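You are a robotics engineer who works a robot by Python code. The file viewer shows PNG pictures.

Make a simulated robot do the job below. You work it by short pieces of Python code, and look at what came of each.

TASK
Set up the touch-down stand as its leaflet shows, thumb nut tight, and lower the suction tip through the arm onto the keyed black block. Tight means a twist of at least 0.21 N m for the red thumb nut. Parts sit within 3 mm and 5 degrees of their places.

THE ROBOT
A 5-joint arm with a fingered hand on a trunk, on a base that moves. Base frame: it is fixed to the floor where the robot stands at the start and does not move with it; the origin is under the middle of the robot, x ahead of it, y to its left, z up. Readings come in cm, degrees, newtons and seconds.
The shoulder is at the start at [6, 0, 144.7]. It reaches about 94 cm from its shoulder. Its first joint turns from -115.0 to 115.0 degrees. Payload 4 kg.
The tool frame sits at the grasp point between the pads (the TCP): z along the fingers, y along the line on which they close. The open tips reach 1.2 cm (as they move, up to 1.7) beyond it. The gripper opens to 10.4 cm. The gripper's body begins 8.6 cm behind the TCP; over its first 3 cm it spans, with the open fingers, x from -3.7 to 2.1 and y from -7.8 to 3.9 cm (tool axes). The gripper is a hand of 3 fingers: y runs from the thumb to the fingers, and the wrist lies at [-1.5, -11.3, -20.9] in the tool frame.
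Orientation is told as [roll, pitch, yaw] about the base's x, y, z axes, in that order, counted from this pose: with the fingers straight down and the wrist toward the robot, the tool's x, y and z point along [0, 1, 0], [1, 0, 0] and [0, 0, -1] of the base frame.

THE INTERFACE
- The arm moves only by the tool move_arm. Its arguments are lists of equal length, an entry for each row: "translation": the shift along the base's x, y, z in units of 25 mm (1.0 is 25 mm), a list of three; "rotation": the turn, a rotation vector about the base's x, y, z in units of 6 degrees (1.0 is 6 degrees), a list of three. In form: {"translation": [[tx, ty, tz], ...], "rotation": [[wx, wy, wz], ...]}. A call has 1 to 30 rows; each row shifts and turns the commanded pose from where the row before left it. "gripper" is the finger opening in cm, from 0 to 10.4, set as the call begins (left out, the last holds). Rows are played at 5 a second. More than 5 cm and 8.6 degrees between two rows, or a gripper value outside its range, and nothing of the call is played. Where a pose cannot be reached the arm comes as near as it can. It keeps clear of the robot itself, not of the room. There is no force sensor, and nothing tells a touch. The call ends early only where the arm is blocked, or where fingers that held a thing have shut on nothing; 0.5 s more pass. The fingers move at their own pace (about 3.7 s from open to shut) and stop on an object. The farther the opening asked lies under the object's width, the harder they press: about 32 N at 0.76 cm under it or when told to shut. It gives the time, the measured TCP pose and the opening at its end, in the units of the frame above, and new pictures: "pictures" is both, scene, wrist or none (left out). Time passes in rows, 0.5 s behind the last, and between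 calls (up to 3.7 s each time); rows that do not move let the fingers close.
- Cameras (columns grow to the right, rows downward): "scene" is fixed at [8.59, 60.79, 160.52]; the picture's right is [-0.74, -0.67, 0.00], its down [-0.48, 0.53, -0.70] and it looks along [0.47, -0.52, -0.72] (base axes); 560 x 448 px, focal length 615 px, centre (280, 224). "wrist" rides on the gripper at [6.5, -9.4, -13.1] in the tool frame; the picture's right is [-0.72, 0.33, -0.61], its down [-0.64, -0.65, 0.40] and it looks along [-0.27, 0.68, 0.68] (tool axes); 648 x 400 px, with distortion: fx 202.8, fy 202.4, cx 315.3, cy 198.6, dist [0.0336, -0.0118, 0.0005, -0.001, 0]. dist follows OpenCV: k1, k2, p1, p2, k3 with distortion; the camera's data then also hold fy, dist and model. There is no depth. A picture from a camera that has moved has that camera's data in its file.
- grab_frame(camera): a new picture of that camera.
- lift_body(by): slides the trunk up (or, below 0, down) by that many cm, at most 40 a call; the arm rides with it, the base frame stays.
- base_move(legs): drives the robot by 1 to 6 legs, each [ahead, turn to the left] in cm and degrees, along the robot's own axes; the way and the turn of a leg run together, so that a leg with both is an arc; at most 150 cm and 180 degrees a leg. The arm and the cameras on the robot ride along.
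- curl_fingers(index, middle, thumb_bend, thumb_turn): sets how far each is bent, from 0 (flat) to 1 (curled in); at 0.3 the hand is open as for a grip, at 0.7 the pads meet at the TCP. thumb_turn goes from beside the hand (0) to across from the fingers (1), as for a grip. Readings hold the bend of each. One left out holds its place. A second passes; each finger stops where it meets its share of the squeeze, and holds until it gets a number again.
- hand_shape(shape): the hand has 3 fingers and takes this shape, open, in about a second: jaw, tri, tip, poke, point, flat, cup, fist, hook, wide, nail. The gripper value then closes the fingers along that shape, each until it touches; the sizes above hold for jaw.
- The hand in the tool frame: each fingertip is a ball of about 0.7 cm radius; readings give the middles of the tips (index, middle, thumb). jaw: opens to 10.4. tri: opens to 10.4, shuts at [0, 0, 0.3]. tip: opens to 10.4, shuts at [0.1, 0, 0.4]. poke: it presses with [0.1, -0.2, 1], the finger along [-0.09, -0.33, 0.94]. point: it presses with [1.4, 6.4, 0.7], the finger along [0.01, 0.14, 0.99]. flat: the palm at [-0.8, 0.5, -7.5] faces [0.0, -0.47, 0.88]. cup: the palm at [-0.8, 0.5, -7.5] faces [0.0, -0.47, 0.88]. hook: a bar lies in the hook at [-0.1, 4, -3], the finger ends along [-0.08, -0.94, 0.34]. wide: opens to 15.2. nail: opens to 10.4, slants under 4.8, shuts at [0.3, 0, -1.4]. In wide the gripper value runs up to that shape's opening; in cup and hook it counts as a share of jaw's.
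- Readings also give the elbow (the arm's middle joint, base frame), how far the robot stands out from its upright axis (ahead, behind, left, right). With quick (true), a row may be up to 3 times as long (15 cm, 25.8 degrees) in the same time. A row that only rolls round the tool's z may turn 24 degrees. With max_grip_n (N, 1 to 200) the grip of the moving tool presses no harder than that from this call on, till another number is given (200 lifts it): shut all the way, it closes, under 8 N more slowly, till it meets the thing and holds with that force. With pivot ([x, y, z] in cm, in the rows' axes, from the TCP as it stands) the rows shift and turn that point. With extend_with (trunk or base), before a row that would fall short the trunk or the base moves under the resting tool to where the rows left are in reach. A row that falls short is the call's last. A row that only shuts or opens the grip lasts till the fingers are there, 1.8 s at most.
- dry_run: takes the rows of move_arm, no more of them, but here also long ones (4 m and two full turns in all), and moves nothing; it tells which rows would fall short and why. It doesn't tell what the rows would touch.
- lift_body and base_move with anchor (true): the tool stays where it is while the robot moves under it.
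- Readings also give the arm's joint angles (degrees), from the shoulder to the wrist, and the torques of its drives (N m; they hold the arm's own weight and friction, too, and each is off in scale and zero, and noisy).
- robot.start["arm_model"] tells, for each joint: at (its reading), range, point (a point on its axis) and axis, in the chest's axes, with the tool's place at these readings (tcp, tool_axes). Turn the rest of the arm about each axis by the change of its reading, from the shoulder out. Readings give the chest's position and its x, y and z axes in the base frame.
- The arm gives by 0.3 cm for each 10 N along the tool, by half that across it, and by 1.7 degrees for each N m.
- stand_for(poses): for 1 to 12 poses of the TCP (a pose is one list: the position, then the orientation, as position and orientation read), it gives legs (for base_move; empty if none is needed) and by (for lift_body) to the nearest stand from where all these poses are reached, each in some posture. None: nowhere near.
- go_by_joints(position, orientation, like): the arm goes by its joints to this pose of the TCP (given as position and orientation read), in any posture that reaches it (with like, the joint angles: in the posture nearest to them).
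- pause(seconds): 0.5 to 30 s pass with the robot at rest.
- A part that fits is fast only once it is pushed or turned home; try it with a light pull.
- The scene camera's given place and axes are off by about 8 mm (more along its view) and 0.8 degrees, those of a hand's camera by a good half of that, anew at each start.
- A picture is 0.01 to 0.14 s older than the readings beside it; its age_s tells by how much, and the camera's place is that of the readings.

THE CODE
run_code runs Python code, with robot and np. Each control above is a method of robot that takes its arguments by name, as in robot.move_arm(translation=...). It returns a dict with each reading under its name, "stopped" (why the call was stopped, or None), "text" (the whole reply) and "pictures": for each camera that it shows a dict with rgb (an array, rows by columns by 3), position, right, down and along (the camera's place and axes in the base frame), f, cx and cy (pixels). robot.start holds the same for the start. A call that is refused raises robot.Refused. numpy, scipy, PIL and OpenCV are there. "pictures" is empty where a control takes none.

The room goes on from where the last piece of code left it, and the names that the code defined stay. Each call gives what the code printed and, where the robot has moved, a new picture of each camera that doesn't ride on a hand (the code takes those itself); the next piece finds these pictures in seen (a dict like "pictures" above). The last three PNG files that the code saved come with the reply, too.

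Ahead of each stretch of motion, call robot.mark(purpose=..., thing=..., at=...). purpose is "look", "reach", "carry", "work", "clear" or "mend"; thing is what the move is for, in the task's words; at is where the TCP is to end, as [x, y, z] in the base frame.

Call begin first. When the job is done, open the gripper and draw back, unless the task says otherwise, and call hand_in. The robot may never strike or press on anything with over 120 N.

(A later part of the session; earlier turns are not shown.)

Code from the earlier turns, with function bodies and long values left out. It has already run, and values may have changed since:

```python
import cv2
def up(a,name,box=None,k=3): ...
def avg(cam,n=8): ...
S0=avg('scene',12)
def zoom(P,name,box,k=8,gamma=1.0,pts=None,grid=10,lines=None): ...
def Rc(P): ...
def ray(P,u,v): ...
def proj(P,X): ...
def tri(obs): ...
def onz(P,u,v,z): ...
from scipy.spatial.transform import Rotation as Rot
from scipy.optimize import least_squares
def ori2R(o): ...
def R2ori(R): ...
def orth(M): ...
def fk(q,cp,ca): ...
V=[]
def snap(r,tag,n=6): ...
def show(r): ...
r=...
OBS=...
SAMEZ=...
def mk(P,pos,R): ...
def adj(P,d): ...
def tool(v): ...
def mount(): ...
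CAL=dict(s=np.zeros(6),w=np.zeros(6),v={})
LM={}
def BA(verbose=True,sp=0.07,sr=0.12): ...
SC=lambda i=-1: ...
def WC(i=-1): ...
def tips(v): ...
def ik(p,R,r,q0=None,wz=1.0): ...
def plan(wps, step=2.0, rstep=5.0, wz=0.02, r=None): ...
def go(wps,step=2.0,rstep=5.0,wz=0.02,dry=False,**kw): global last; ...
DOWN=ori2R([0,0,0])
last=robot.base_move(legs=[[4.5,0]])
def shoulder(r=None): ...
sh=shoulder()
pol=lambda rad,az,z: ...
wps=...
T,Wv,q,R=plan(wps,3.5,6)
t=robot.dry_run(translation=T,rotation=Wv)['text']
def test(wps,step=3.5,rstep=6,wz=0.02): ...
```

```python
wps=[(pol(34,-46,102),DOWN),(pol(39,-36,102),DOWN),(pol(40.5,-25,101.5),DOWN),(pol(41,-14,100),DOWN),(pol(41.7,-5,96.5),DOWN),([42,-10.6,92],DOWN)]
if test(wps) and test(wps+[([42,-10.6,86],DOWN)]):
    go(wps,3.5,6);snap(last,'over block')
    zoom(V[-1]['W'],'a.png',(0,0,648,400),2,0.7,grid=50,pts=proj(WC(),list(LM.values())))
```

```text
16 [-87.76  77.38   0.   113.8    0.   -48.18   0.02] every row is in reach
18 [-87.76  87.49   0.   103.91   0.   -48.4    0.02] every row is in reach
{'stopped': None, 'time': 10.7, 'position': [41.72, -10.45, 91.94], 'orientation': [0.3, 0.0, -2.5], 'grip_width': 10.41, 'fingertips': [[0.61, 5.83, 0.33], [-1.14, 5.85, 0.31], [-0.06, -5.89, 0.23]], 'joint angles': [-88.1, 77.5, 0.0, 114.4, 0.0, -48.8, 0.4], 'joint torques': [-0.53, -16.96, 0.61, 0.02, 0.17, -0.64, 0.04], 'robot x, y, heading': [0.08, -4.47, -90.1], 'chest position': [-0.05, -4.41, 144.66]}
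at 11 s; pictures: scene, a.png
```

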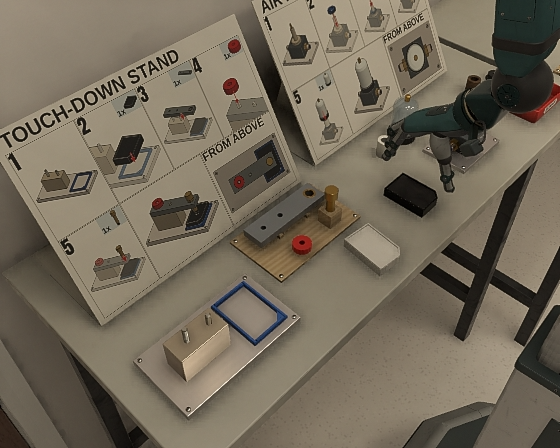

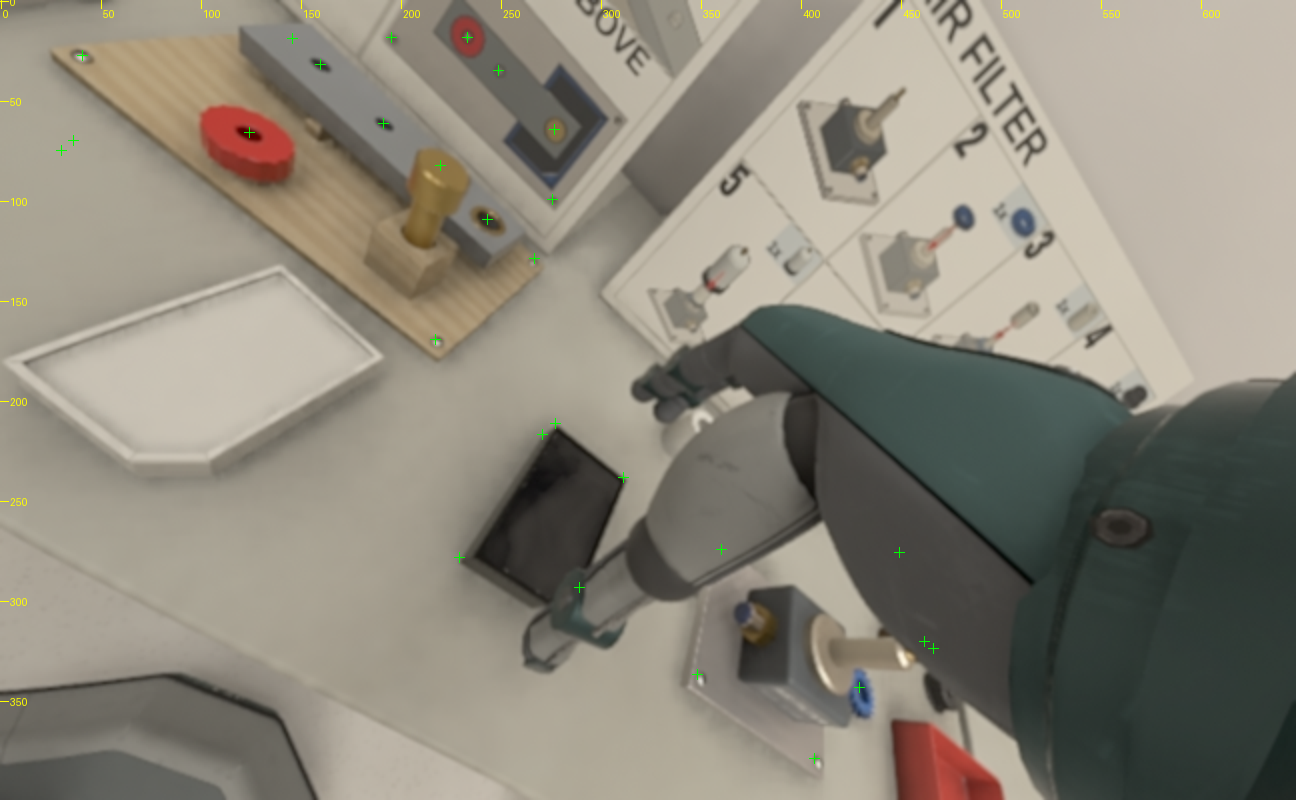

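```python
zoom(V[3]['W'],'a.png',(20,0,320,190),4.5,0.7)
zoom(V[3]['W'],'b.png',(220,170,450,400),5,0.6)
zoom(SC(3),'c.png',(375,110,475,220),10,0.6,pts=proj(SC(3),tips(V[3])))
v=V[3];r=v['r'];R=ori2R(r['orientation']);p,Rf=fk(r['joint angles'],r['chest position'],r['chest axes'])
print(R.T@(v['W']['position']-r['position']),Rot.from_matrix(R.T@Rc(v['W'])).as_rotvec(degrees=True),p-r['position'],R2ori(Rf)-r['orientation'])
```

```text
[  6.46  -9.53 -13.01] [-38.85  47.84 134.29] [-0.17  0.11  0.02] [-0.06  0.1   0.16]
at 11 s; pictures: a.png, b.png, c.png
```

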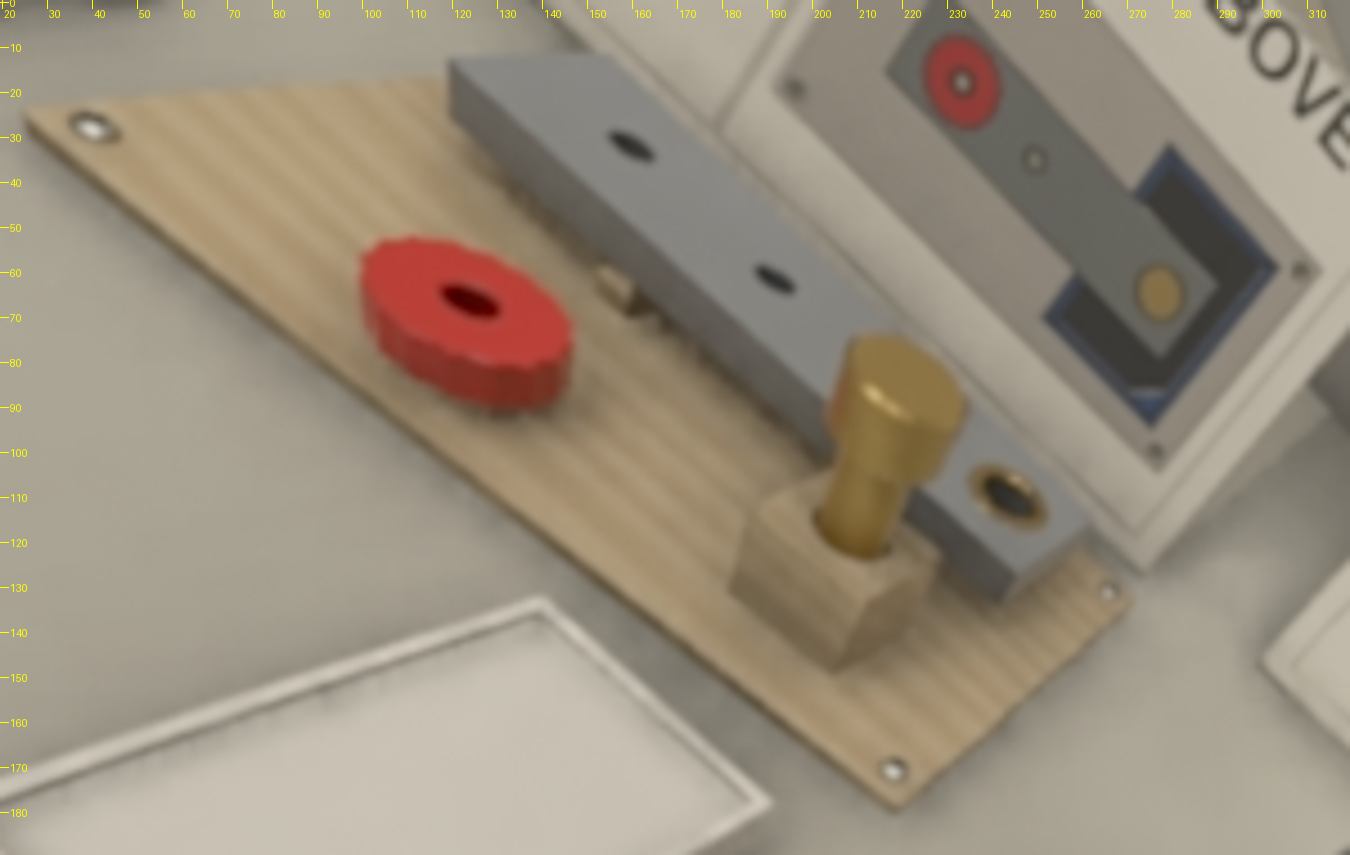

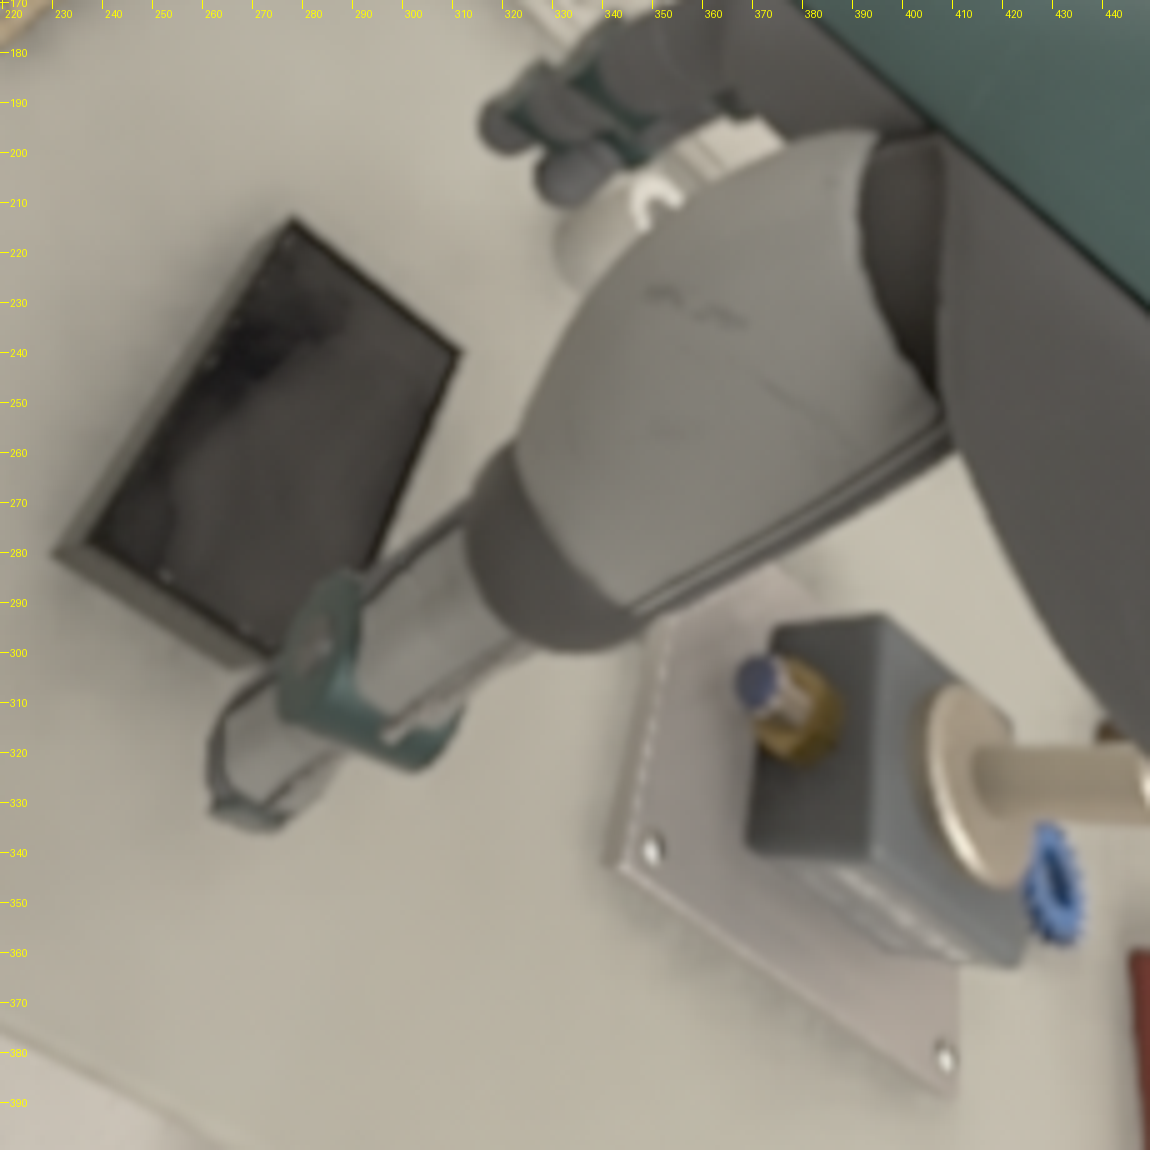

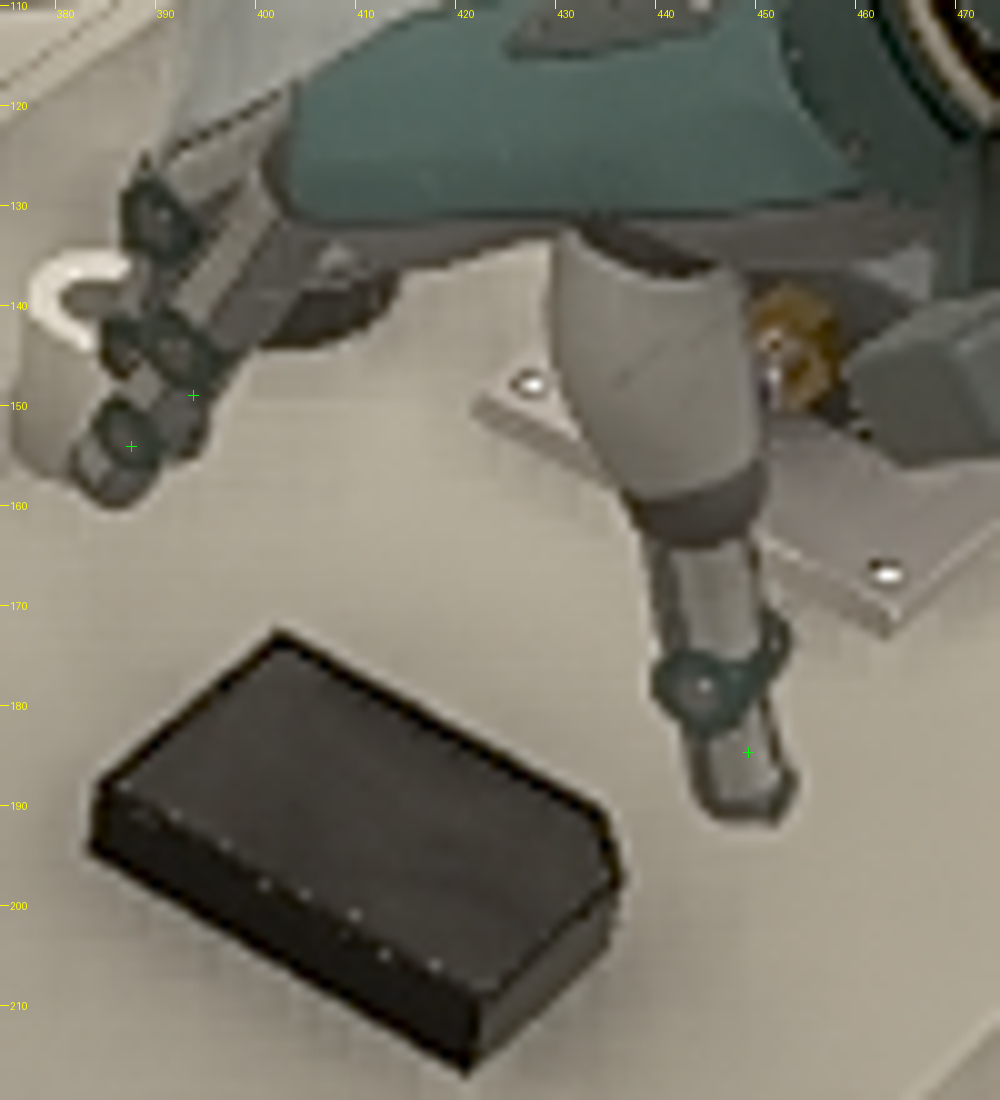

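```python
def Z(box,k,**pts): return {n:(box[0]+x/k-.5,box[1]+y/k-.5) for n,(x,y) in pts.items()}
OBS[3]={**Z((20,0),4.5,tNL=(94,127),h1=(632,146),h2=(775,279.5),h3=(1008,496),nut=(470,300.5),tNR=(892,769),tFR=(1108,591),lnut=(962,82),lpin=(1035,160),ltip=(1160,293),lbl=(795,90),lbr=(1156,452),tip=(908,379)),
 **Z((220,170),5,bFL=(292,215),bFR=(465,351),bNLb=(49,553),fNL=(654,849),fNR=(946,1057),blue=(1058,882))}
MP,MR=mount();print(MP)
FT=[(0,'S',0,(355.3,278.8)),(3,'S',0,(385.9,156.2)),(3,'S',1,(391.6,151.6)),(3,'W',0,(321,194.4)),(3,'W',1,(332.4,204.6)),(3,'W',2,(273,322)),(0,'S',2,(457.3,282.5)),(3,'S',2,(448.7,187))]
def meas(v):
    r=v['r'];p1,R1=tool(v);p2,R2=fk(r['joint angles'],r['chest position'],r['chest axes']);R3=Rc(v['W'])@MR.T;p3=v['W']['position']-R3@MP
    return (p1,R1),(p2,R2),(p3,R3)
def tool0(v):
    m=meas(v);return .5*m[0][0]+.2*m[1][0]+.3*m[2][0],orth(.5*m[0][1]+.25*m[1][1]+.25*m[2][1])
def toolc(i,d=None):
    i%=len(V)
    if 't0' not in V[i]:V[i]['t0']=tool0(V[i])
    p,R=V[i]['t0'];d=CAL['v'].get(i,np.zeros(6)) if d is None else d
    return p+d[:3],Rot.from_rotvec(np.radians(d[3:])).as_matrix()@R
def WC(i=-1,d=None,w=None):
    p,R=toolc(i,d);return adj(mk(V[i]['W'],p+R@MP,R@MR),CAL['w'] if w is None else w)
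def tips(i,d=None):
    p,R=toolc(i,d);return p+np.array(V[i]['r']['fingertips'])@R.T
CAL['v']={};CAL['t']=np.zeros(6)
def BA(verbose=True,sp=0.05,sr=0.1):
    names=sorted({n for o in OBS.values() for n in o});views=[k for k in OBS if k!='S'];X0=[]
    for n in names:
        if n in LM: X0.append(LM[n]);continue
        ob=[((SC(0) if k=='S' else WC(k)),*o[n]) for k,o in OBS.items() if n in o]
        X0.append(tri(ob)[0] if len(ob)>1 else onz(*ob[0],86.5))
    nv=len(views);ix={n:i for i,n in enumerate(names)};B=18
    def res(x,det=False):
        X=x[B+6*nv:].reshape(-1,3);out=[x[:3]/[.7,.7,1.2],x[3:6]/.7,x[6:9]/[.4,.4,.6],x[9:12]/.45,x[12:18]/.13];D={};C={};dv={}
        for k,o in OBS.items():
            if k=='S':P=adj(S0,x[:6]);sg=.22
            else:
                j=views.index(k);d=dv[k]=x[B+6*j:B+6+6*j];P=WC(k,d,x[6:12]);out.append(d/([sp]*3+[sr]*3));sg=.3
            C[k]=P;e=proj(P,X[[ix[n] for n in o]])-np.array(list(o.values()));out.append(e.ravel()/sg);D[k]=dict(zip(o,e))
        D['ft']={}
        for k,c,f,uv in FT:
            p,R=toolc(k,dv[k]);e=proj(C['S' if c=='S' else k],p+R@(V[k]['r']['fingertips'][f]+(x[12:15] if f<2 else x[15:18])))[0]-uv;out.append(e/(.6 if f<2 else 1.5));D['ft'][(k,c,f)]=e
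        for g in SAMEZ:
            z=X[[ix[n] for n in g if n in ix],2];out.append((z-z.mean())/.01)
        return D if det else np.concatenate(out)
    x0=np.r_[CAL['s'],CAL['w'],CAL['t'],np.concatenate([CAL['v'].get(k,np.zeros(6)) for k in views]),np.ravel(X0)]
    so=least_squares(res,x0,loss='soft_l1',f_scale=2,max_nfev=25);x=so.x
    sd=np.sqrt(np.diag(np.linalg.pinv(so.jac.T@so.jac)))
    CAL['s']=x[:6];CAL['w']=x[6:12];CAL['t']=x[12:18]
    for j,k in enumerate(views):CAL['v'][k]=x[B+6*j:B+6+6*j]
    for n,X in zip(names,x[B+6*nv:].reshape(-1,3)):LM[n]=X
    print('cost',so.cost,'scene',x[:6],sd[:6],'wrist',x[6:12],sd[6:12],'tip',x[12:18])
    for k in views:print(k,CAL['v'][k])
    if verbose:
        for n,s_ in zip(names,sd[B+6*nv:].reshape(-1,3)):print(n,LM[n],s_)
    for k,d in res(x,True).items():
        print(k,'rms %.2f'%np.sqrt(np.mean(np.square(list(d.values())))),{n:e for n,e in d.items() if np.abs(e).max()>.7})
import time;t=time.time();BA();print(time.time()-t)
for v in V: print([m[0] for m in meas(v)])
```

```text
[  6.45  -9.51 -13.01]
cost 37.23557095554389 scene [-0.1   0.31  1.12 -1.11  0.36  0.94] [0.24 0.23 0.31 0.14 0.14 0.15] wrist [ 0.45 -0.34  0.05  0.36  0.09  0.19] [0.1  0.1  0.13 0.13 0.15 0.13] tip [-0.01  0.09  0.01 -0.07 -0.14  0.01]
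1 [-0.04 -0.03  0.04  0.03  0.   -0.01]
2 [-0.   -0.01 -0.01 -0.    0.03 -0.01]
0 [ 0.02 -0.01 -0.    0.03  0.01 -0.04]
3 [ 0.02  0.06 -0.02 -0.02 -0.02  0.06]
bCR [ 39.13 -13.29  86.79] [0.12 0.13 0.16]
bFL [45.95 -8.18 86.79] [0.13 0.13 0.16]
bFLb [45.96 -8.21 85.13] [0.14 0.15 0.17]
bFR [ 45.76 -13.44  86.79] [0.13 0.14 0.16]
bNLb [38.12 -7.86 85.13] [0.11 0.11 0.17]
blue [ 43.96 -38.86  85.93] [0.17 0.24 0.21]
brown [ 49.65 -44.88  88.4 ] [0.21 0.29 0.24]
cNR [40.28 21.13 86.09] [0.14 0.13 0.16]
fFL [ 46.44 -23.06  85.87] [0.16 0.18 0.18]
fNL [ 38.85 -22.66  85.87] [0.13 0.16 0.18]
fNR [ 38.28 -33.24  85.87] [0.14 0.19 0.18]
fstud [ 42.45 -28.17  95.65] [0.16 0.18 0.18]
h1 [54.84 12.77 87.82] [0.16 0.15 0.15]
h2 [54.65  8.99 87.82] [0.16 0.15 0.15]
h3 [54.28  2.02 87.82] [0.15 0.14 0.15]
l2 [ 58.26 -45.7   87.31] [0.24 0.3  0.23]
lbl [61.03 13.3  88.15] [0.18 0.17 0.16]
lbr [60.36  0.48 88.16] [0.18 0.16 0.17]
lnut [62.53 10.05 91.05] [0.18 0.17 0.16]
lpin [62.36  7.57 91.07] [0.18 0.17 0.16]
ltip [62.18  3.03 91.05] [0.18 0.16 0.16]
nut [48.53 10.79 87.2 ] [0.14 0.13 0.15]
pFL [52.12 40.73 86.26] [0.21 0.19 0.16]
pFR [51.06 21.17 86.26] [0.17 0.15 0.16]
pNL [41.96 41.25 86.26] [0.18 0.17 0.16]
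pNR [40.91 21.72 86.26] [0.14 0.13 0.15]
postNL [45.03 38.65 91.11] [0.19 0.17 0.17]
postNR [44.58 30.9  91.11] [0.17 0.15 0.17]
tFL [57.58 16.48 85.69] [0.18 0.16 0.15]
tFR [56.76 -1.09 85.68] [0.18 0.15 0.15]
tNL [47.45 16.96 85.68] [0.15 0.14 0.15]
tNR [46.51 -0.57 85.68] [0.13 0.12 0.15]
tip [49.03  3.1  92.65] [0.14 0.13 0.15]
S rms 0.11 {}
1 rms 0.25 {'tFR': array([-0.49,  0.86])}
2 rms 0.11 {}
0 rms 0.20 {}
3 rms 0.14 {}
ft rms 0.54 {(3, 'W', 2): array([-0.07, -1.67])}
1.999678134918213
[array([ 27.53,  16.98, 101.84]), array([ 27.58,  17.02, 101.93]), array([ 27.64,  17.24, 102.03])]
[array([ 31.66,  -7.48, 101.87]), array([ 31.58,  -7.65, 101.9 ]), array([ 31.57,  -7.58, 101.84])]
[array([ 17.04, -27.68, 101.91]), array([ 17.05, -27.65, 101.88]), array([ 17.03, -27.71, 101.92])]
[array([ 41.72, -10.45,  91.94]), array([ 41.55, -10.34,  91.96]), array([ 41.7 , -10.46,  91.94])]
at 11 s; pictures: none, as the robot has not moved
```

```python
from scipy.ndimage import map_coordinates,gaussian_filter1d,gaussian_filter
def Rz(a): return Rot.from_euler('z',a,degrees=True).as_matrix()
def seg(a,b,n=12,lo=.1,hi=.9):
    a=np.array(a,float);b=np.array(b,float);t=np.linspace(lo,hi,n)[:,None];return a+(b-a)*t,np.tile((b-a)/np.linalg.norm(b-a),(n,1))
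def circ(c,rad,a0=0,a1=360,n=24,R=np.eye(3)):
    a=np.radians(np.linspace(a0,a1,n));return np.array(c)+rad*np.c_[np.cos(a),np.sin(a),0*a]@R.T,np.c_[-np.sin(a),np.cos(a),0*a]@R.T
def edgefit(model,x0,prior=None,rng=(2.5,1.5,1.2),thr=3):
    # model(x)-> list of (P,pts,tangents)
    x=np.array(x0,float)
    for rg in rng:
        M=[]
        for P,X,Tn in model(x):
            uv=proj(P,X);t=proj(P,X+.01*Tn)-uv;t/=np.linalg.norm(t,axis=1)[:,None];nm=np.c_[-t[:,1],t[:,0]]
            s=np.arange(-rg-1,rg+1.01,.1);Q=uv[:,None]+s[None,:,None]*nm[:,None]
            im=np.asarray(P['rgb'],np.float32)
            pr=cv2.remap(im,Q[...,0].astype(np.float32),Q[...,1].astype(np.float32),cv2.INTER_CUBIC)
            g=np.linalg.norm(gaussian_filter1d(pr,4,axis=1,order=1),axis=2)[:,10:-10]*10;s=s[10:-10]
            j=g.argmax(1);ok=(j>0)&(j<len(s)-1)&(g.max(1)>thr);M.append((uv+s[j][:,None]*nm,nm,ok))
        def f(x):
            o=[(((proj(P,X)-q)*nm).sum(1)*ok)/.3 for (P,X,_),(q,nm,ok) in zip(model(x),M)]
            if prior is not None:o.append((x-np.array(x0))/np.array(prior))
            return np.concatenate(o)
        so=least_squares(f,x,loss='soft_l1');x=so.x
    sd=np.sqrt(np.diag(np.linalg.pinv(so.jac.T@so.jac)))
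    print('fit',np.round(x,3),'sd',np.round(sd,3),'rms px %.2f'%(.3*np.sqrt(np.mean(so.fun**2))),'n',sum(m[2].sum() for m in M));return x
S2=SC(2);Wa=WC(0);Wb=WC(1)
def framem(x):
    cx,cy,yaw,a,b,w,h=x;z=86.08;F=lambda u,v,zz:np.array([cx,cy,z])+Rz(yaw)@[u,v,zz];A,B_=a+w,b+w
    o=[]
    for P in (S2,): o+=[(P,*seg(F(-A,-B_,0),F(-A,B_,0))),(P,*seg(F(-A,B_,0),F(0,B_,0))),(P,*seg(F(a,-b,0),F(a,b,0))),(P,*seg(F(a,-b,0),F(-a+1.2,-b,0))),(P,*seg(F(A-.1,-B_,h),F(A-.1,B_,h))),(P,*seg(F(A,-B_+.1,h),F(-A,-B_+.1,h)))]
    o+=[(Wb,*seg(F(-A,-B_,0),F(A,-B_,0))),(Wb,*seg(F(a,-b,0),F(a,b,0))),(Wb,*seg(F(a,b,0),F(0.5,b,0))),(Wb,*seg(F(-a+1.5,-b-.12,h),F(a,-b-.12,h))),(Wb,*seg(F(A-.12,-B_,h),F(A-.12,B_,h))),(Wa,*seg(F(-A,-B_,0),F(-A,B_,0))),(Wa,*seg(F(-a-.1,-b+1.2,h),F(-a-.1,b,h)))]
    return o
FR=edgefit(framem,[46.2,24.9,-3,4,2.7,.4,.4])
def L(model,x,P): return [proj(P,X) for Q,X,_ in model(x) if Q is P]
zoom(S2,'a.png',(200,270,305,350),10,0.7,lines=L(framem,FR,S2))
zoom(Wb,'b.png',(0,0,120,110),8,0.7,lines=L(framem,FR,Wb))
W3=WC(3)
def blockm(x,cams=None):
    cx,cy,z,yaw,a,b,h=x;F=lambda u,v,zz:np.array([cx,cy,z])+Rz(yaw)@[u,v,zz];o=[]
    for P in (S2,Wb,W3):
        o+=[(P,*seg(F(-a,-b+1.3,0),F(-a,b,0))),(P,*seg(F(-a,b,0),F(a,b,0))),(P,*seg(F(a,-b,h),F(a,b,h))),(P,*seg(F(a,-b,h),F(-a+2.3,-b,h)))]
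    return o
BL=edgefit(blockm,[41.94,-10.65,85.15,-2.4,3.9,2.6,1.6])
zoom(W3,'c.png',(220,200,330,320),8,0.7,lines=L(blockm,BL,W3))
```

```text
fit [46.15 24.92 -3.19  4.19  2.74  0.26  0.24] sd [0.01 0.01 0.18 0.01 0.01 0.02 0.02] rms px 0.39 n 125
fit [ 41.91 -10.66  85.09  -2.23   3.95   2.65   1.73] sd [0.02 0.01 0.03 0.17 0.02 0.01 0.05] rms px 0.16 n 144
at 11 s; pictures: a.png, b.png, c.png
```

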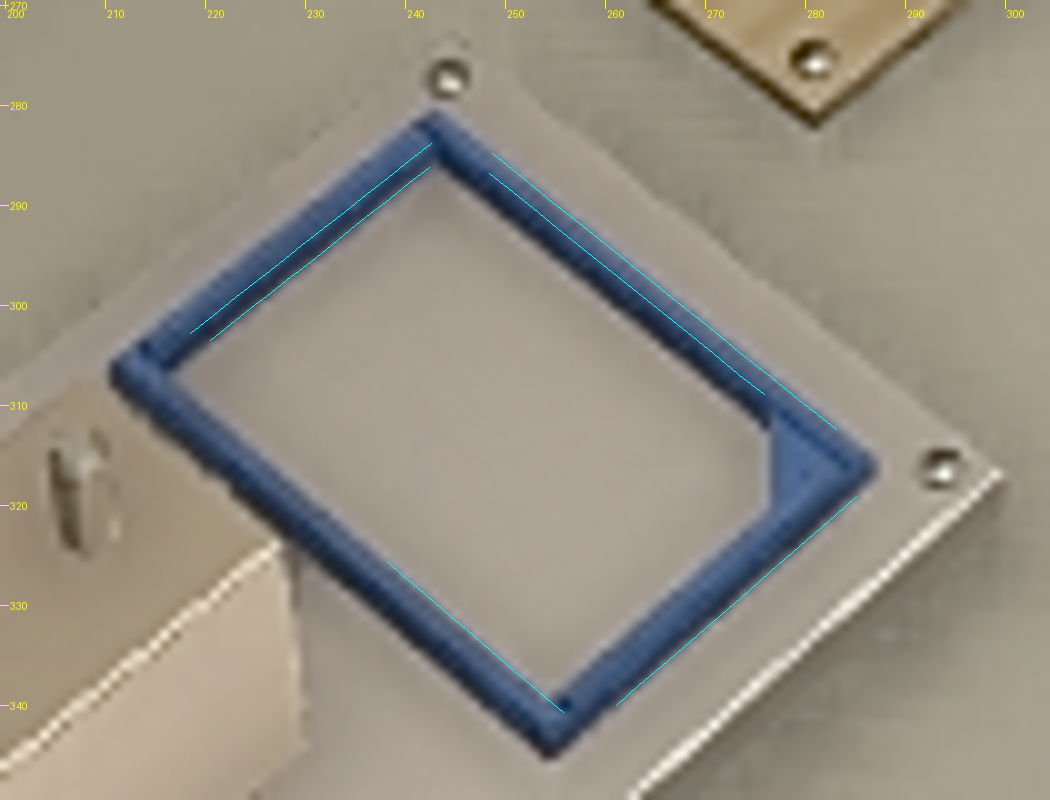

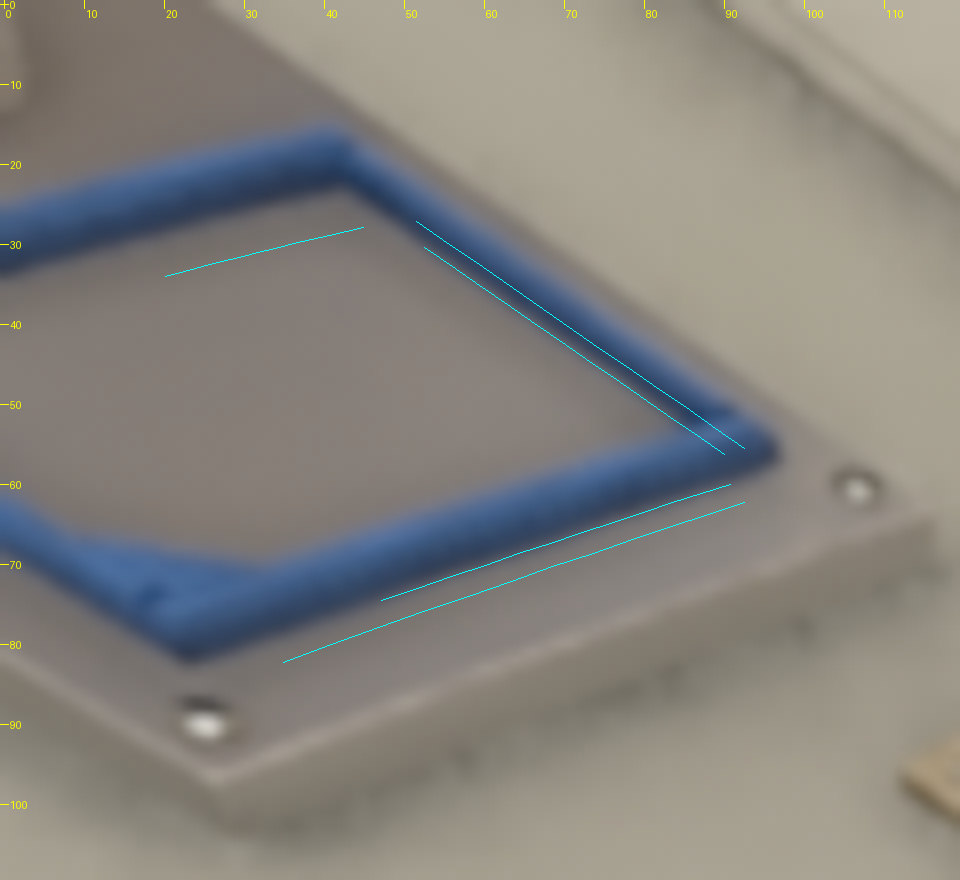

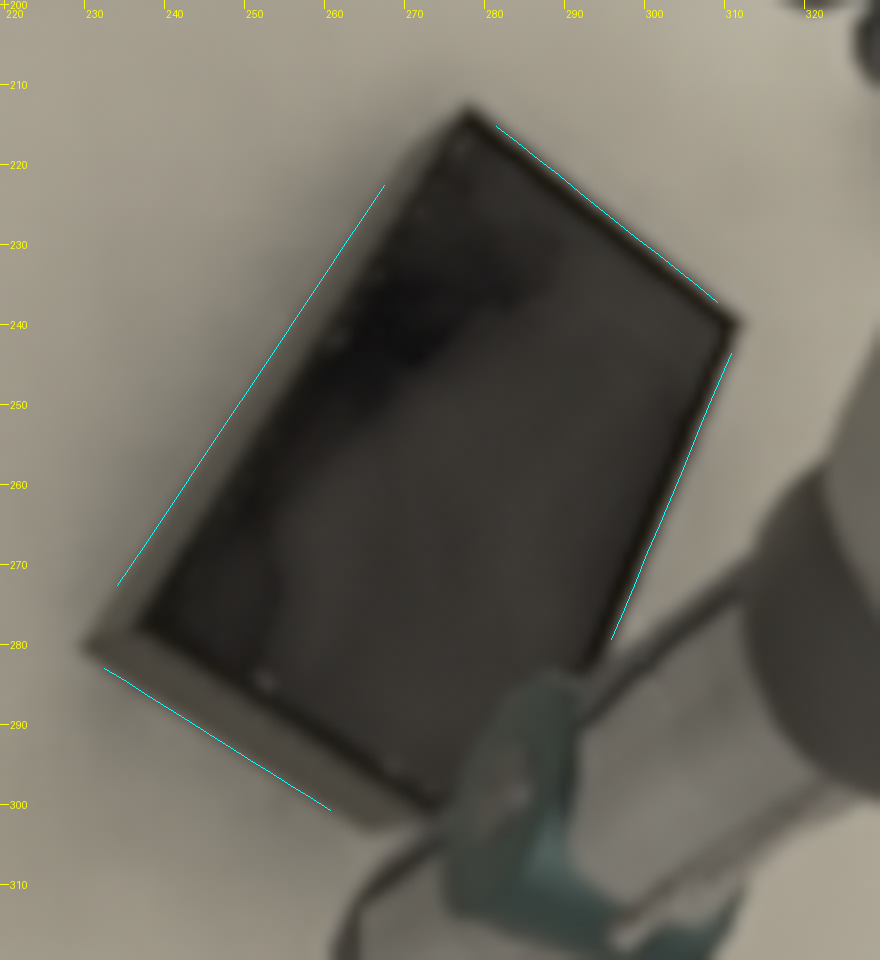

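```python
def framem(x,extra=()):
    cx,cy,yaw,a,b,w,h,z=x;F=lambda u,v,zz:np.array([cx,cy,z])+Rz(yaw)@[u,v,zz];A,B_=a+w,b+w
    P=S2;o=[(P,*seg(F(-A,-B_,0),F(-A,B_,0))),(P,*seg(F(-A,B_,0),F(0,B_,0))),(P,*seg(F(a,-b,0),F(a,b,0))),(P,*seg(F(a,-b,0),F(-a+1.2,-b,0))),(P,*seg(F(A-.1,-B_,h),F(A-.1,B_,h))),(P,*seg(F(A,-B_+.1,h),F(-A,-B_+.1,h))),(P,*seg(F(-a-.1,-b+1.2,h),F(-a-.1,b,h))),(P,*seg(F(-a,b+.1,h),F(a,b+.1,h)))]
    o+=[(Wb,*seg(F(-A,-B_,0),F(A,-B_,0))),(Wb,*seg(F(a,-b,0),F(a,b,0))),(Wb,*seg(F(a,b,0),F(0.5,b,0))),(Wb,*seg(F(-a+1.5,-b-.1,h),F(a,-b-.1,h))),(Wb,*seg(F(A-.1,-B_,h),F(A-.1,B_,h))),(Wb,*seg(F(.5,B_-.1,h),F(A,B_-.1,h))),(Wa,*seg(F(-A,-B_,0),F(-A,B_,0))),(Wa,*seg(F(-a-.1,-b+1.2,h),F(-a-.1,b,h)))]
    return o
FR=edgefit(framem,[46.2,25.3,-3,4.05,2.75,.4,.45,86.1])
zoom(S2,'a.png',(200,270,305,350),10,0.7,lines=L(framem,FR,S2))
zoom(Wb,'b.png',(0,0,120,110),8,0.7,lines=L(framem,FR,Wb))
```

```text
fit [46.26 25.37 -2.9   3.91  2.63  0.77  0.1  86.39] sd [0.01 0.01 0.14 0.01 0.01 0.03 0.04 0.02] rms px 0.24 n 182
at 11 s; pictures: a.png, b.png
```

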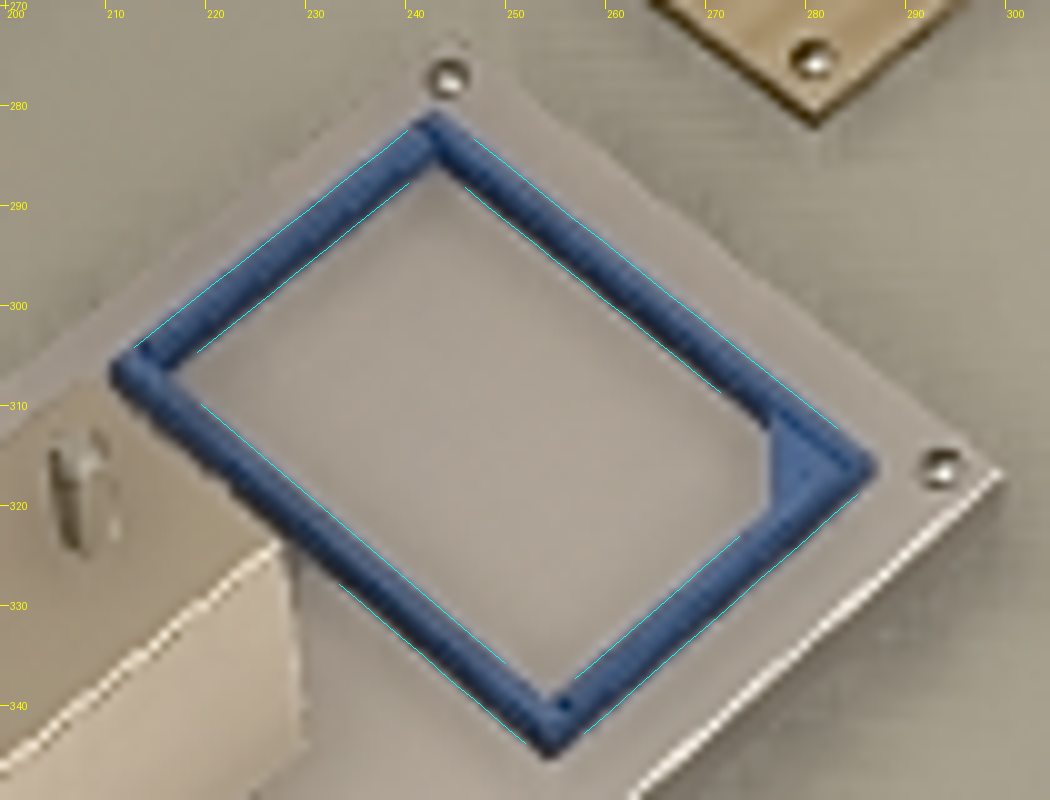

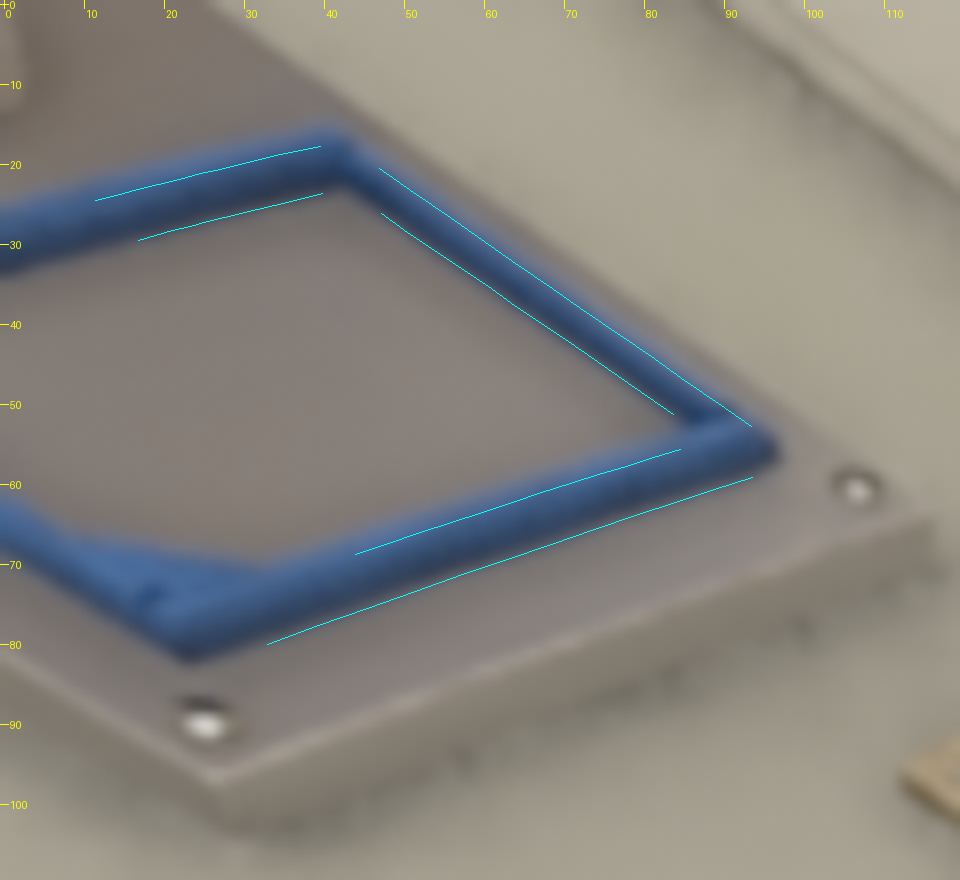

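```python
robot.mark(purpose='reach',thing='keyed black block',at=[41.92,-10.57,87.1])
go([([41.92,-10.57,87.1],DOWN)],1.0,gripper=9.2);snap(last,'at block')
print(meas(V[-1])[1][0],meas(V[-1])[2][0],tips(-1))
zoom(WC(),'a.png',(180,120,420,360),4,0.6,pts=proj(WC(),tips(-1)))
zoom(SC(),'b.png',(370,140,470,240),9,0.6,pts=proj(SC(),tips(-1)))
```

```text
{'stopped': None, 'time': 12.3, 'position': [42.03, -10.63, 86.99], 'orientation': [0.0, 0.0, -2.1], 'grip_width': 9.3, 'fingertips': [[0.56, 5.31, 0.37], [-1.06, 5.39, 0.41], [-0.01, -5.42, 0.21]], 'joint angles': [-87.9, 85.7, 0.0, 105.9, 0.0, -48.7, -0.1], 'joint torques': [-0.25, -16.53, 1.05, -0.25, 0.14, -0.71, -0.02], 'robot x, y, heading': [0.08, -4.47, -90.1], 'chest position': [-0.05, -4.4, 144.66]}
[ 41.97 -10.53  87.09] [ 42.13 -10.62  87.05] [[ 47.38 -10.24  86.66]
 [ 47.4  -11.86  86.62]
 [ 36.63 -10.42  86.81]]
at 12 s; pictures: scene, a.png, b.png
```

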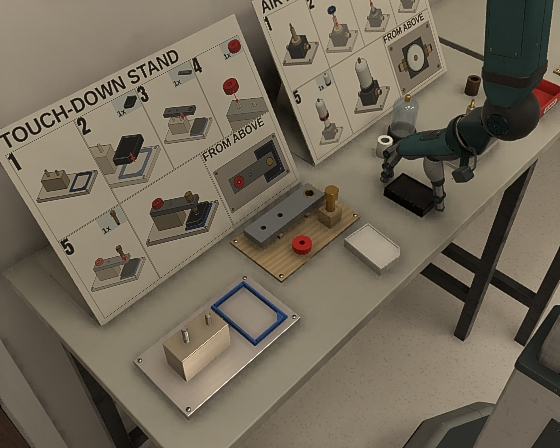

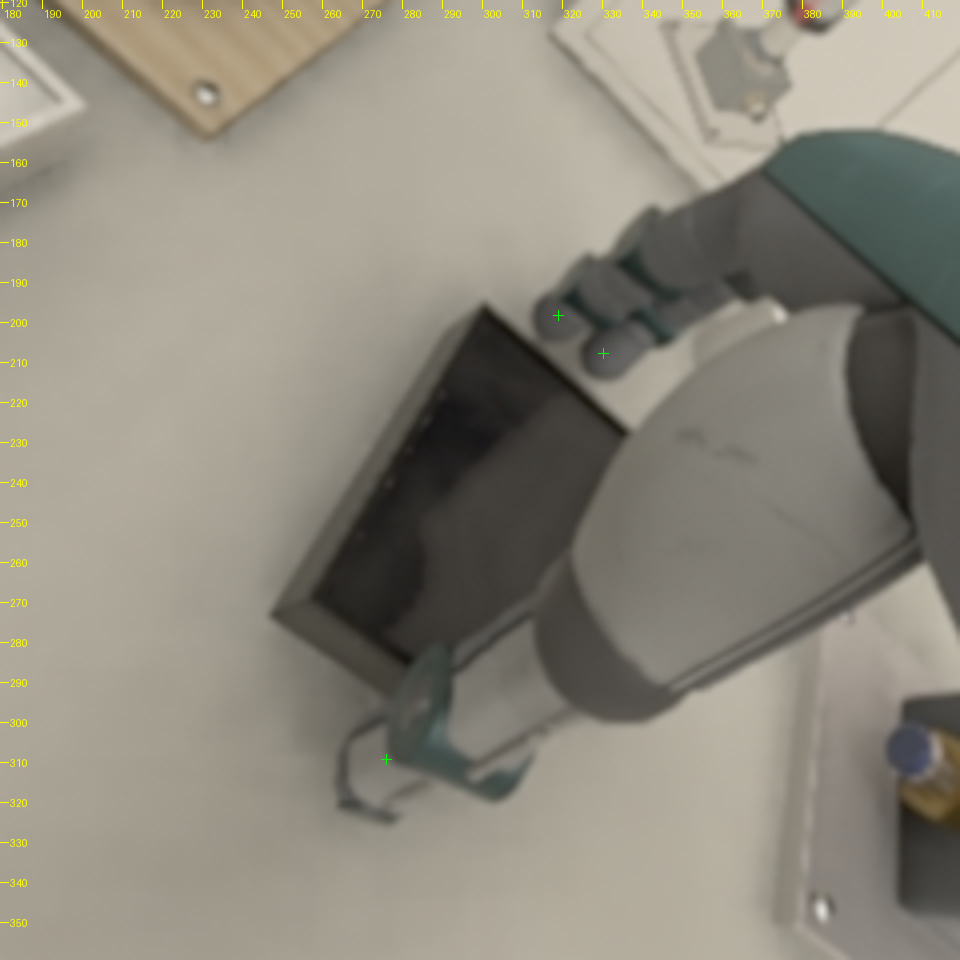

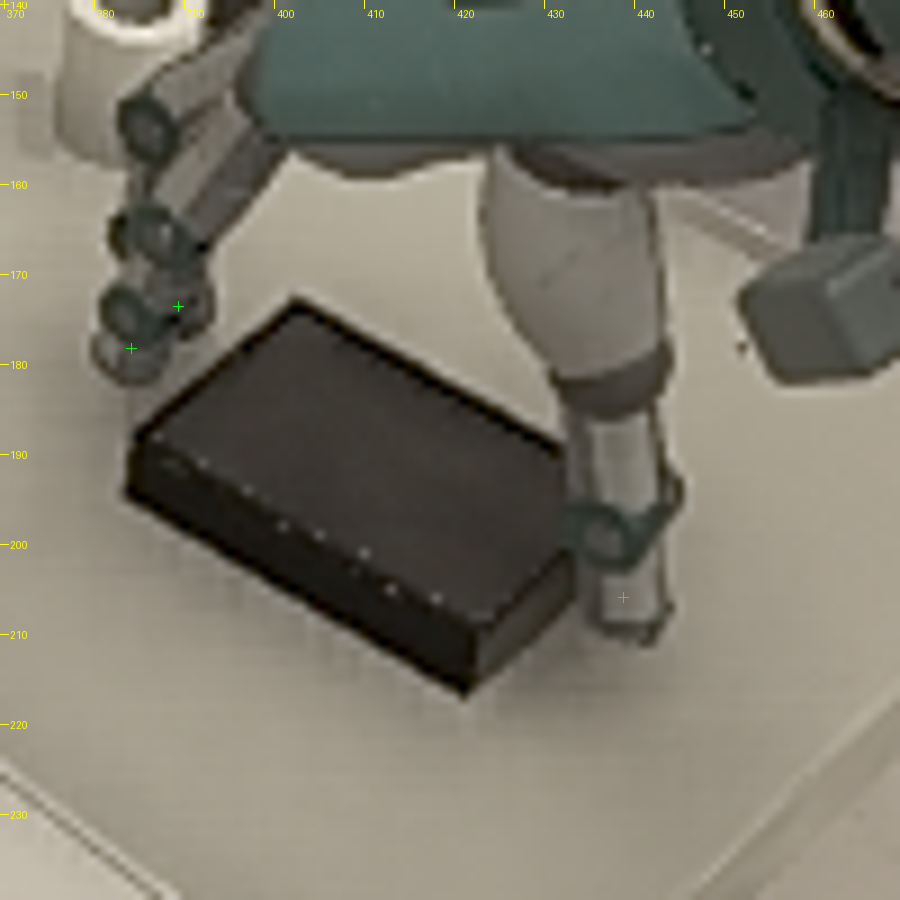

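```python
def blockpose(cams,x0,dims=(3.95,2.65,1.73),prior=(1,1,1,3,3,5)):
    def m(x):
        a,b,h=dims;R=Rot.from_euler('xyz',x[3:],degrees=True).as_matrix();F=lambda u,v,zz:x[:3]+R@[u,v,zz];o=[]
        for P in cams:
            o+=[(P,*seg(F(-a,.9,0),F(-a,b,0),6)),(P,*seg(F(-a,b,0),F(a,b,0))),(P,*seg(F(a,1.3,h),F(a,b,h),5))]
            if 'dist' not in P:o+=[(P,*seg(F(a,-b,h),F(-a+2.8,-b,h))),(P,*seg(F(a,b,0),F(a,b,h),4,.25,.75))]
        return o
    x=edgefit(m,x0,prior);return x,m
x,m=blockpose([WC()],[41.91,-10.66,85.09,0,0,-2.23],prior=(1,1,1,.01,.01,5))
go([([41.93,-10.6,86.67],DOWN)],1.0)
def grip(g,n=1,**kw):
    global last
    last=robot.move_arm(translation=[[0,0,0]]*n,rotation=[[0,0,0]]*n,gripper=g,**kw);show(last);return last
grip(6.5,max_grip_n=15);snap(last,'block gripped');print(tips(-1))
zoom(WC(),'a.png',(180,120,420,360),4,0.6,pts=proj(WC(),tips(-1)))
zoom(SC(),'b.png',(370,140,470,240),9,0.6,pts=proj(SC(),tips(-1)))
```

```text
fit [ 41.94 -10.74  85.07  -0.    -0.    -2.32] sd [0.02 0.01 0.03 0.01 0.01 0.23] rms px 0.09 n 23
{'stopped': None, 'time': 12.7, 'position': [42.05, -10.52, 86.86], 'orientation': [0.0, 0.0, -2.3], 'grip_width': 9.29, 'fingertips': [[0.56, 5.31, 0.37], [-1.06, 5.39, 0.41], [-0.01, -5.42, 0.21]], 'joint angles': [-88.0, 86.1, 0.0, 105.7, 0.0, -48.8, 0.0], 'joint torques': [-0.14, -16.36, 0.68, -0.32, 0.13, -0.74, 0.05], 'robot x, y, heading': [0.08, -4.47, -90.1], 'chest position': [-0.05, -4.4, 144.66]}
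{'stopped': None, 'time': 13.8, 'position': [42.08, -10.52, 86.86], 'orientation': [0.0, 0.0, -2.3], 'grip_width': 7.74, 'fingertips': [[0.61, 4.4, 0.44], [-1.08, 4.55, 0.3], [0.01, -4.42, 0.22]], 'joint angles': [-88.0, 86.1, 0.0, 105.7, 0.0, -48.8, 0.0], 'joint torques': [-0.11, -17.24, 0.6, -0.21, 0.13, -0.73, 0.02], 'robot x, y, heading': [0.08, -4.47, -90.1], 'chest position': [-0.04, -4.39, 144.66]}
[[ 46.44 -10.06  86.41]
 [ 46.52 -11.75  86.56]
 [ 37.6  -10.32  86.63]]
at 14 s; pictures: scene, a.png, b.png
```

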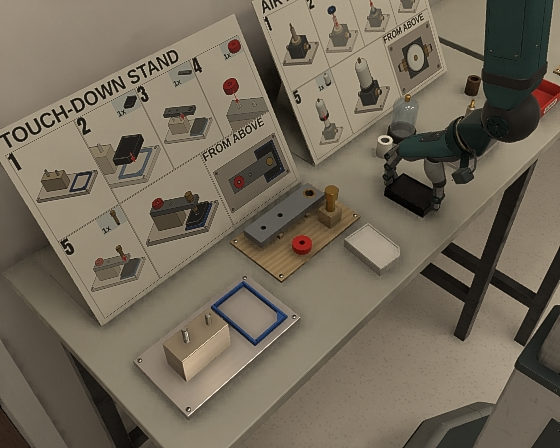

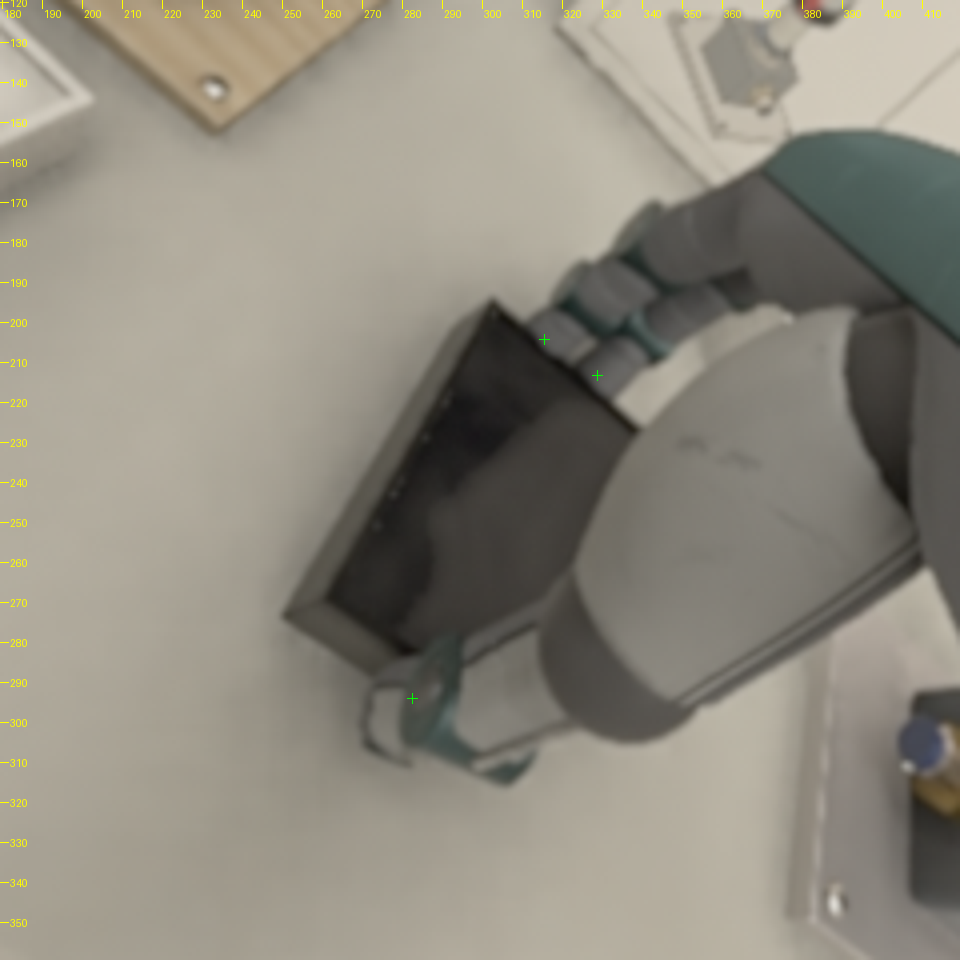

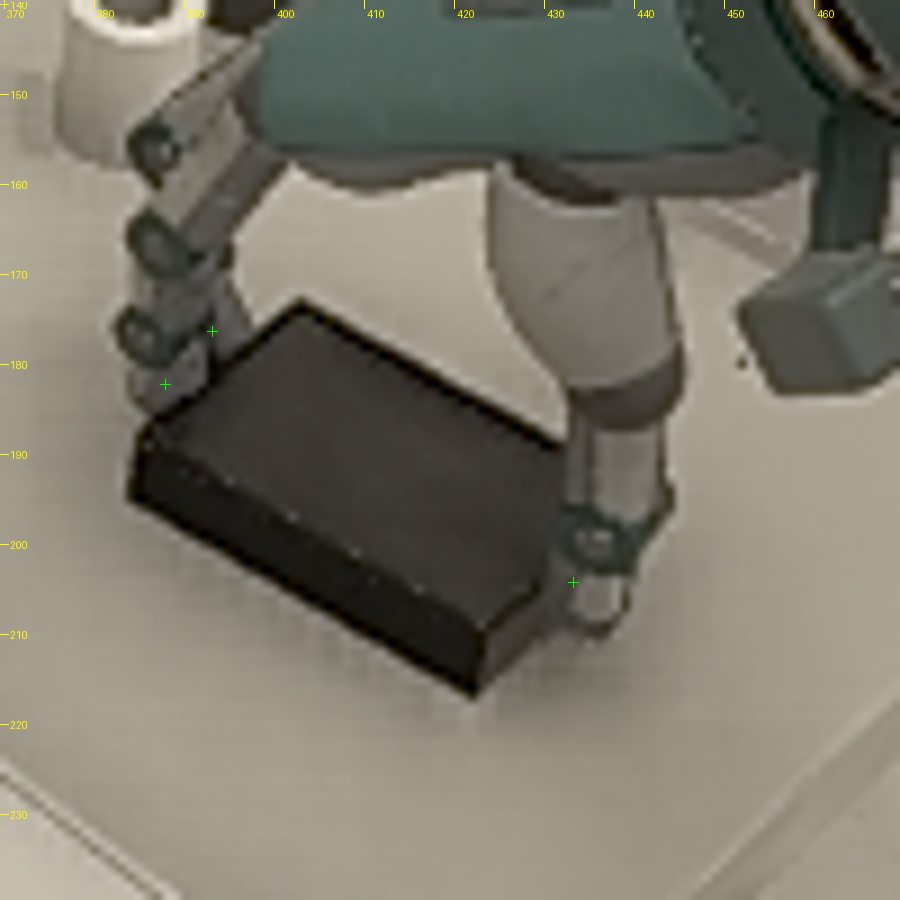

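```python
robot.mark(purpose='carry',thing='keyed black block',at=[46.3,25.5,87.9])
go([([42.08,-10.52,88.4],DOWN)],0.6);snap(last,'block lifted')
x,m=blockpose([WC(),SC()],[41.85,-10.7,85.1+last['position'][2]-86.86,0,0,-2.2])
p,R=toolc(-1);print('in hand',R.T@(x[:3]-p))
cams=[c[0] for c in m(x)]
zoom(cams[0],'a.png',(180,120,420,360),4,0.6,lines=L(m,x,cams[0]))
zoom(cams[-1],'b.png',(370,140,470,240),9,0.6,lines=L(m,x,cams[-1]))
```

```text
{'stopped': None, 'time': 14.9, 'position': [42.04, -10.53, 88.28], 'orientation': [0.0, 0.0, -2.3], 'grip_width': 7.73, 'fingertips': [[0.61, 4.4, 0.44], [-1.14, 4.39, 0.45], [0.01, -4.47, 0.44]], 'joint angles': [-88.0, 83.6, 0.0, 108.2, 0.0, -48.8, 0.0], 'joint torques': [-0.18, -16.44, 0.52, -0.5, 0.22, -0.79, -0.01], 'robot x, y, heading': [0.08, -4.47, -90.1], 'chest position': [-0.04, -4.4, 144.65]}
fit [ 41.89 -10.69  86.6    0.68  -0.13  -2.47] sd [0.02 0.01 0.03 0.45 0.41 0.25] rms px 0.18 n 62
in hand [-0.2  -0.09  1.72]
at 15 s; pictures: scene, a.png, b.png
```

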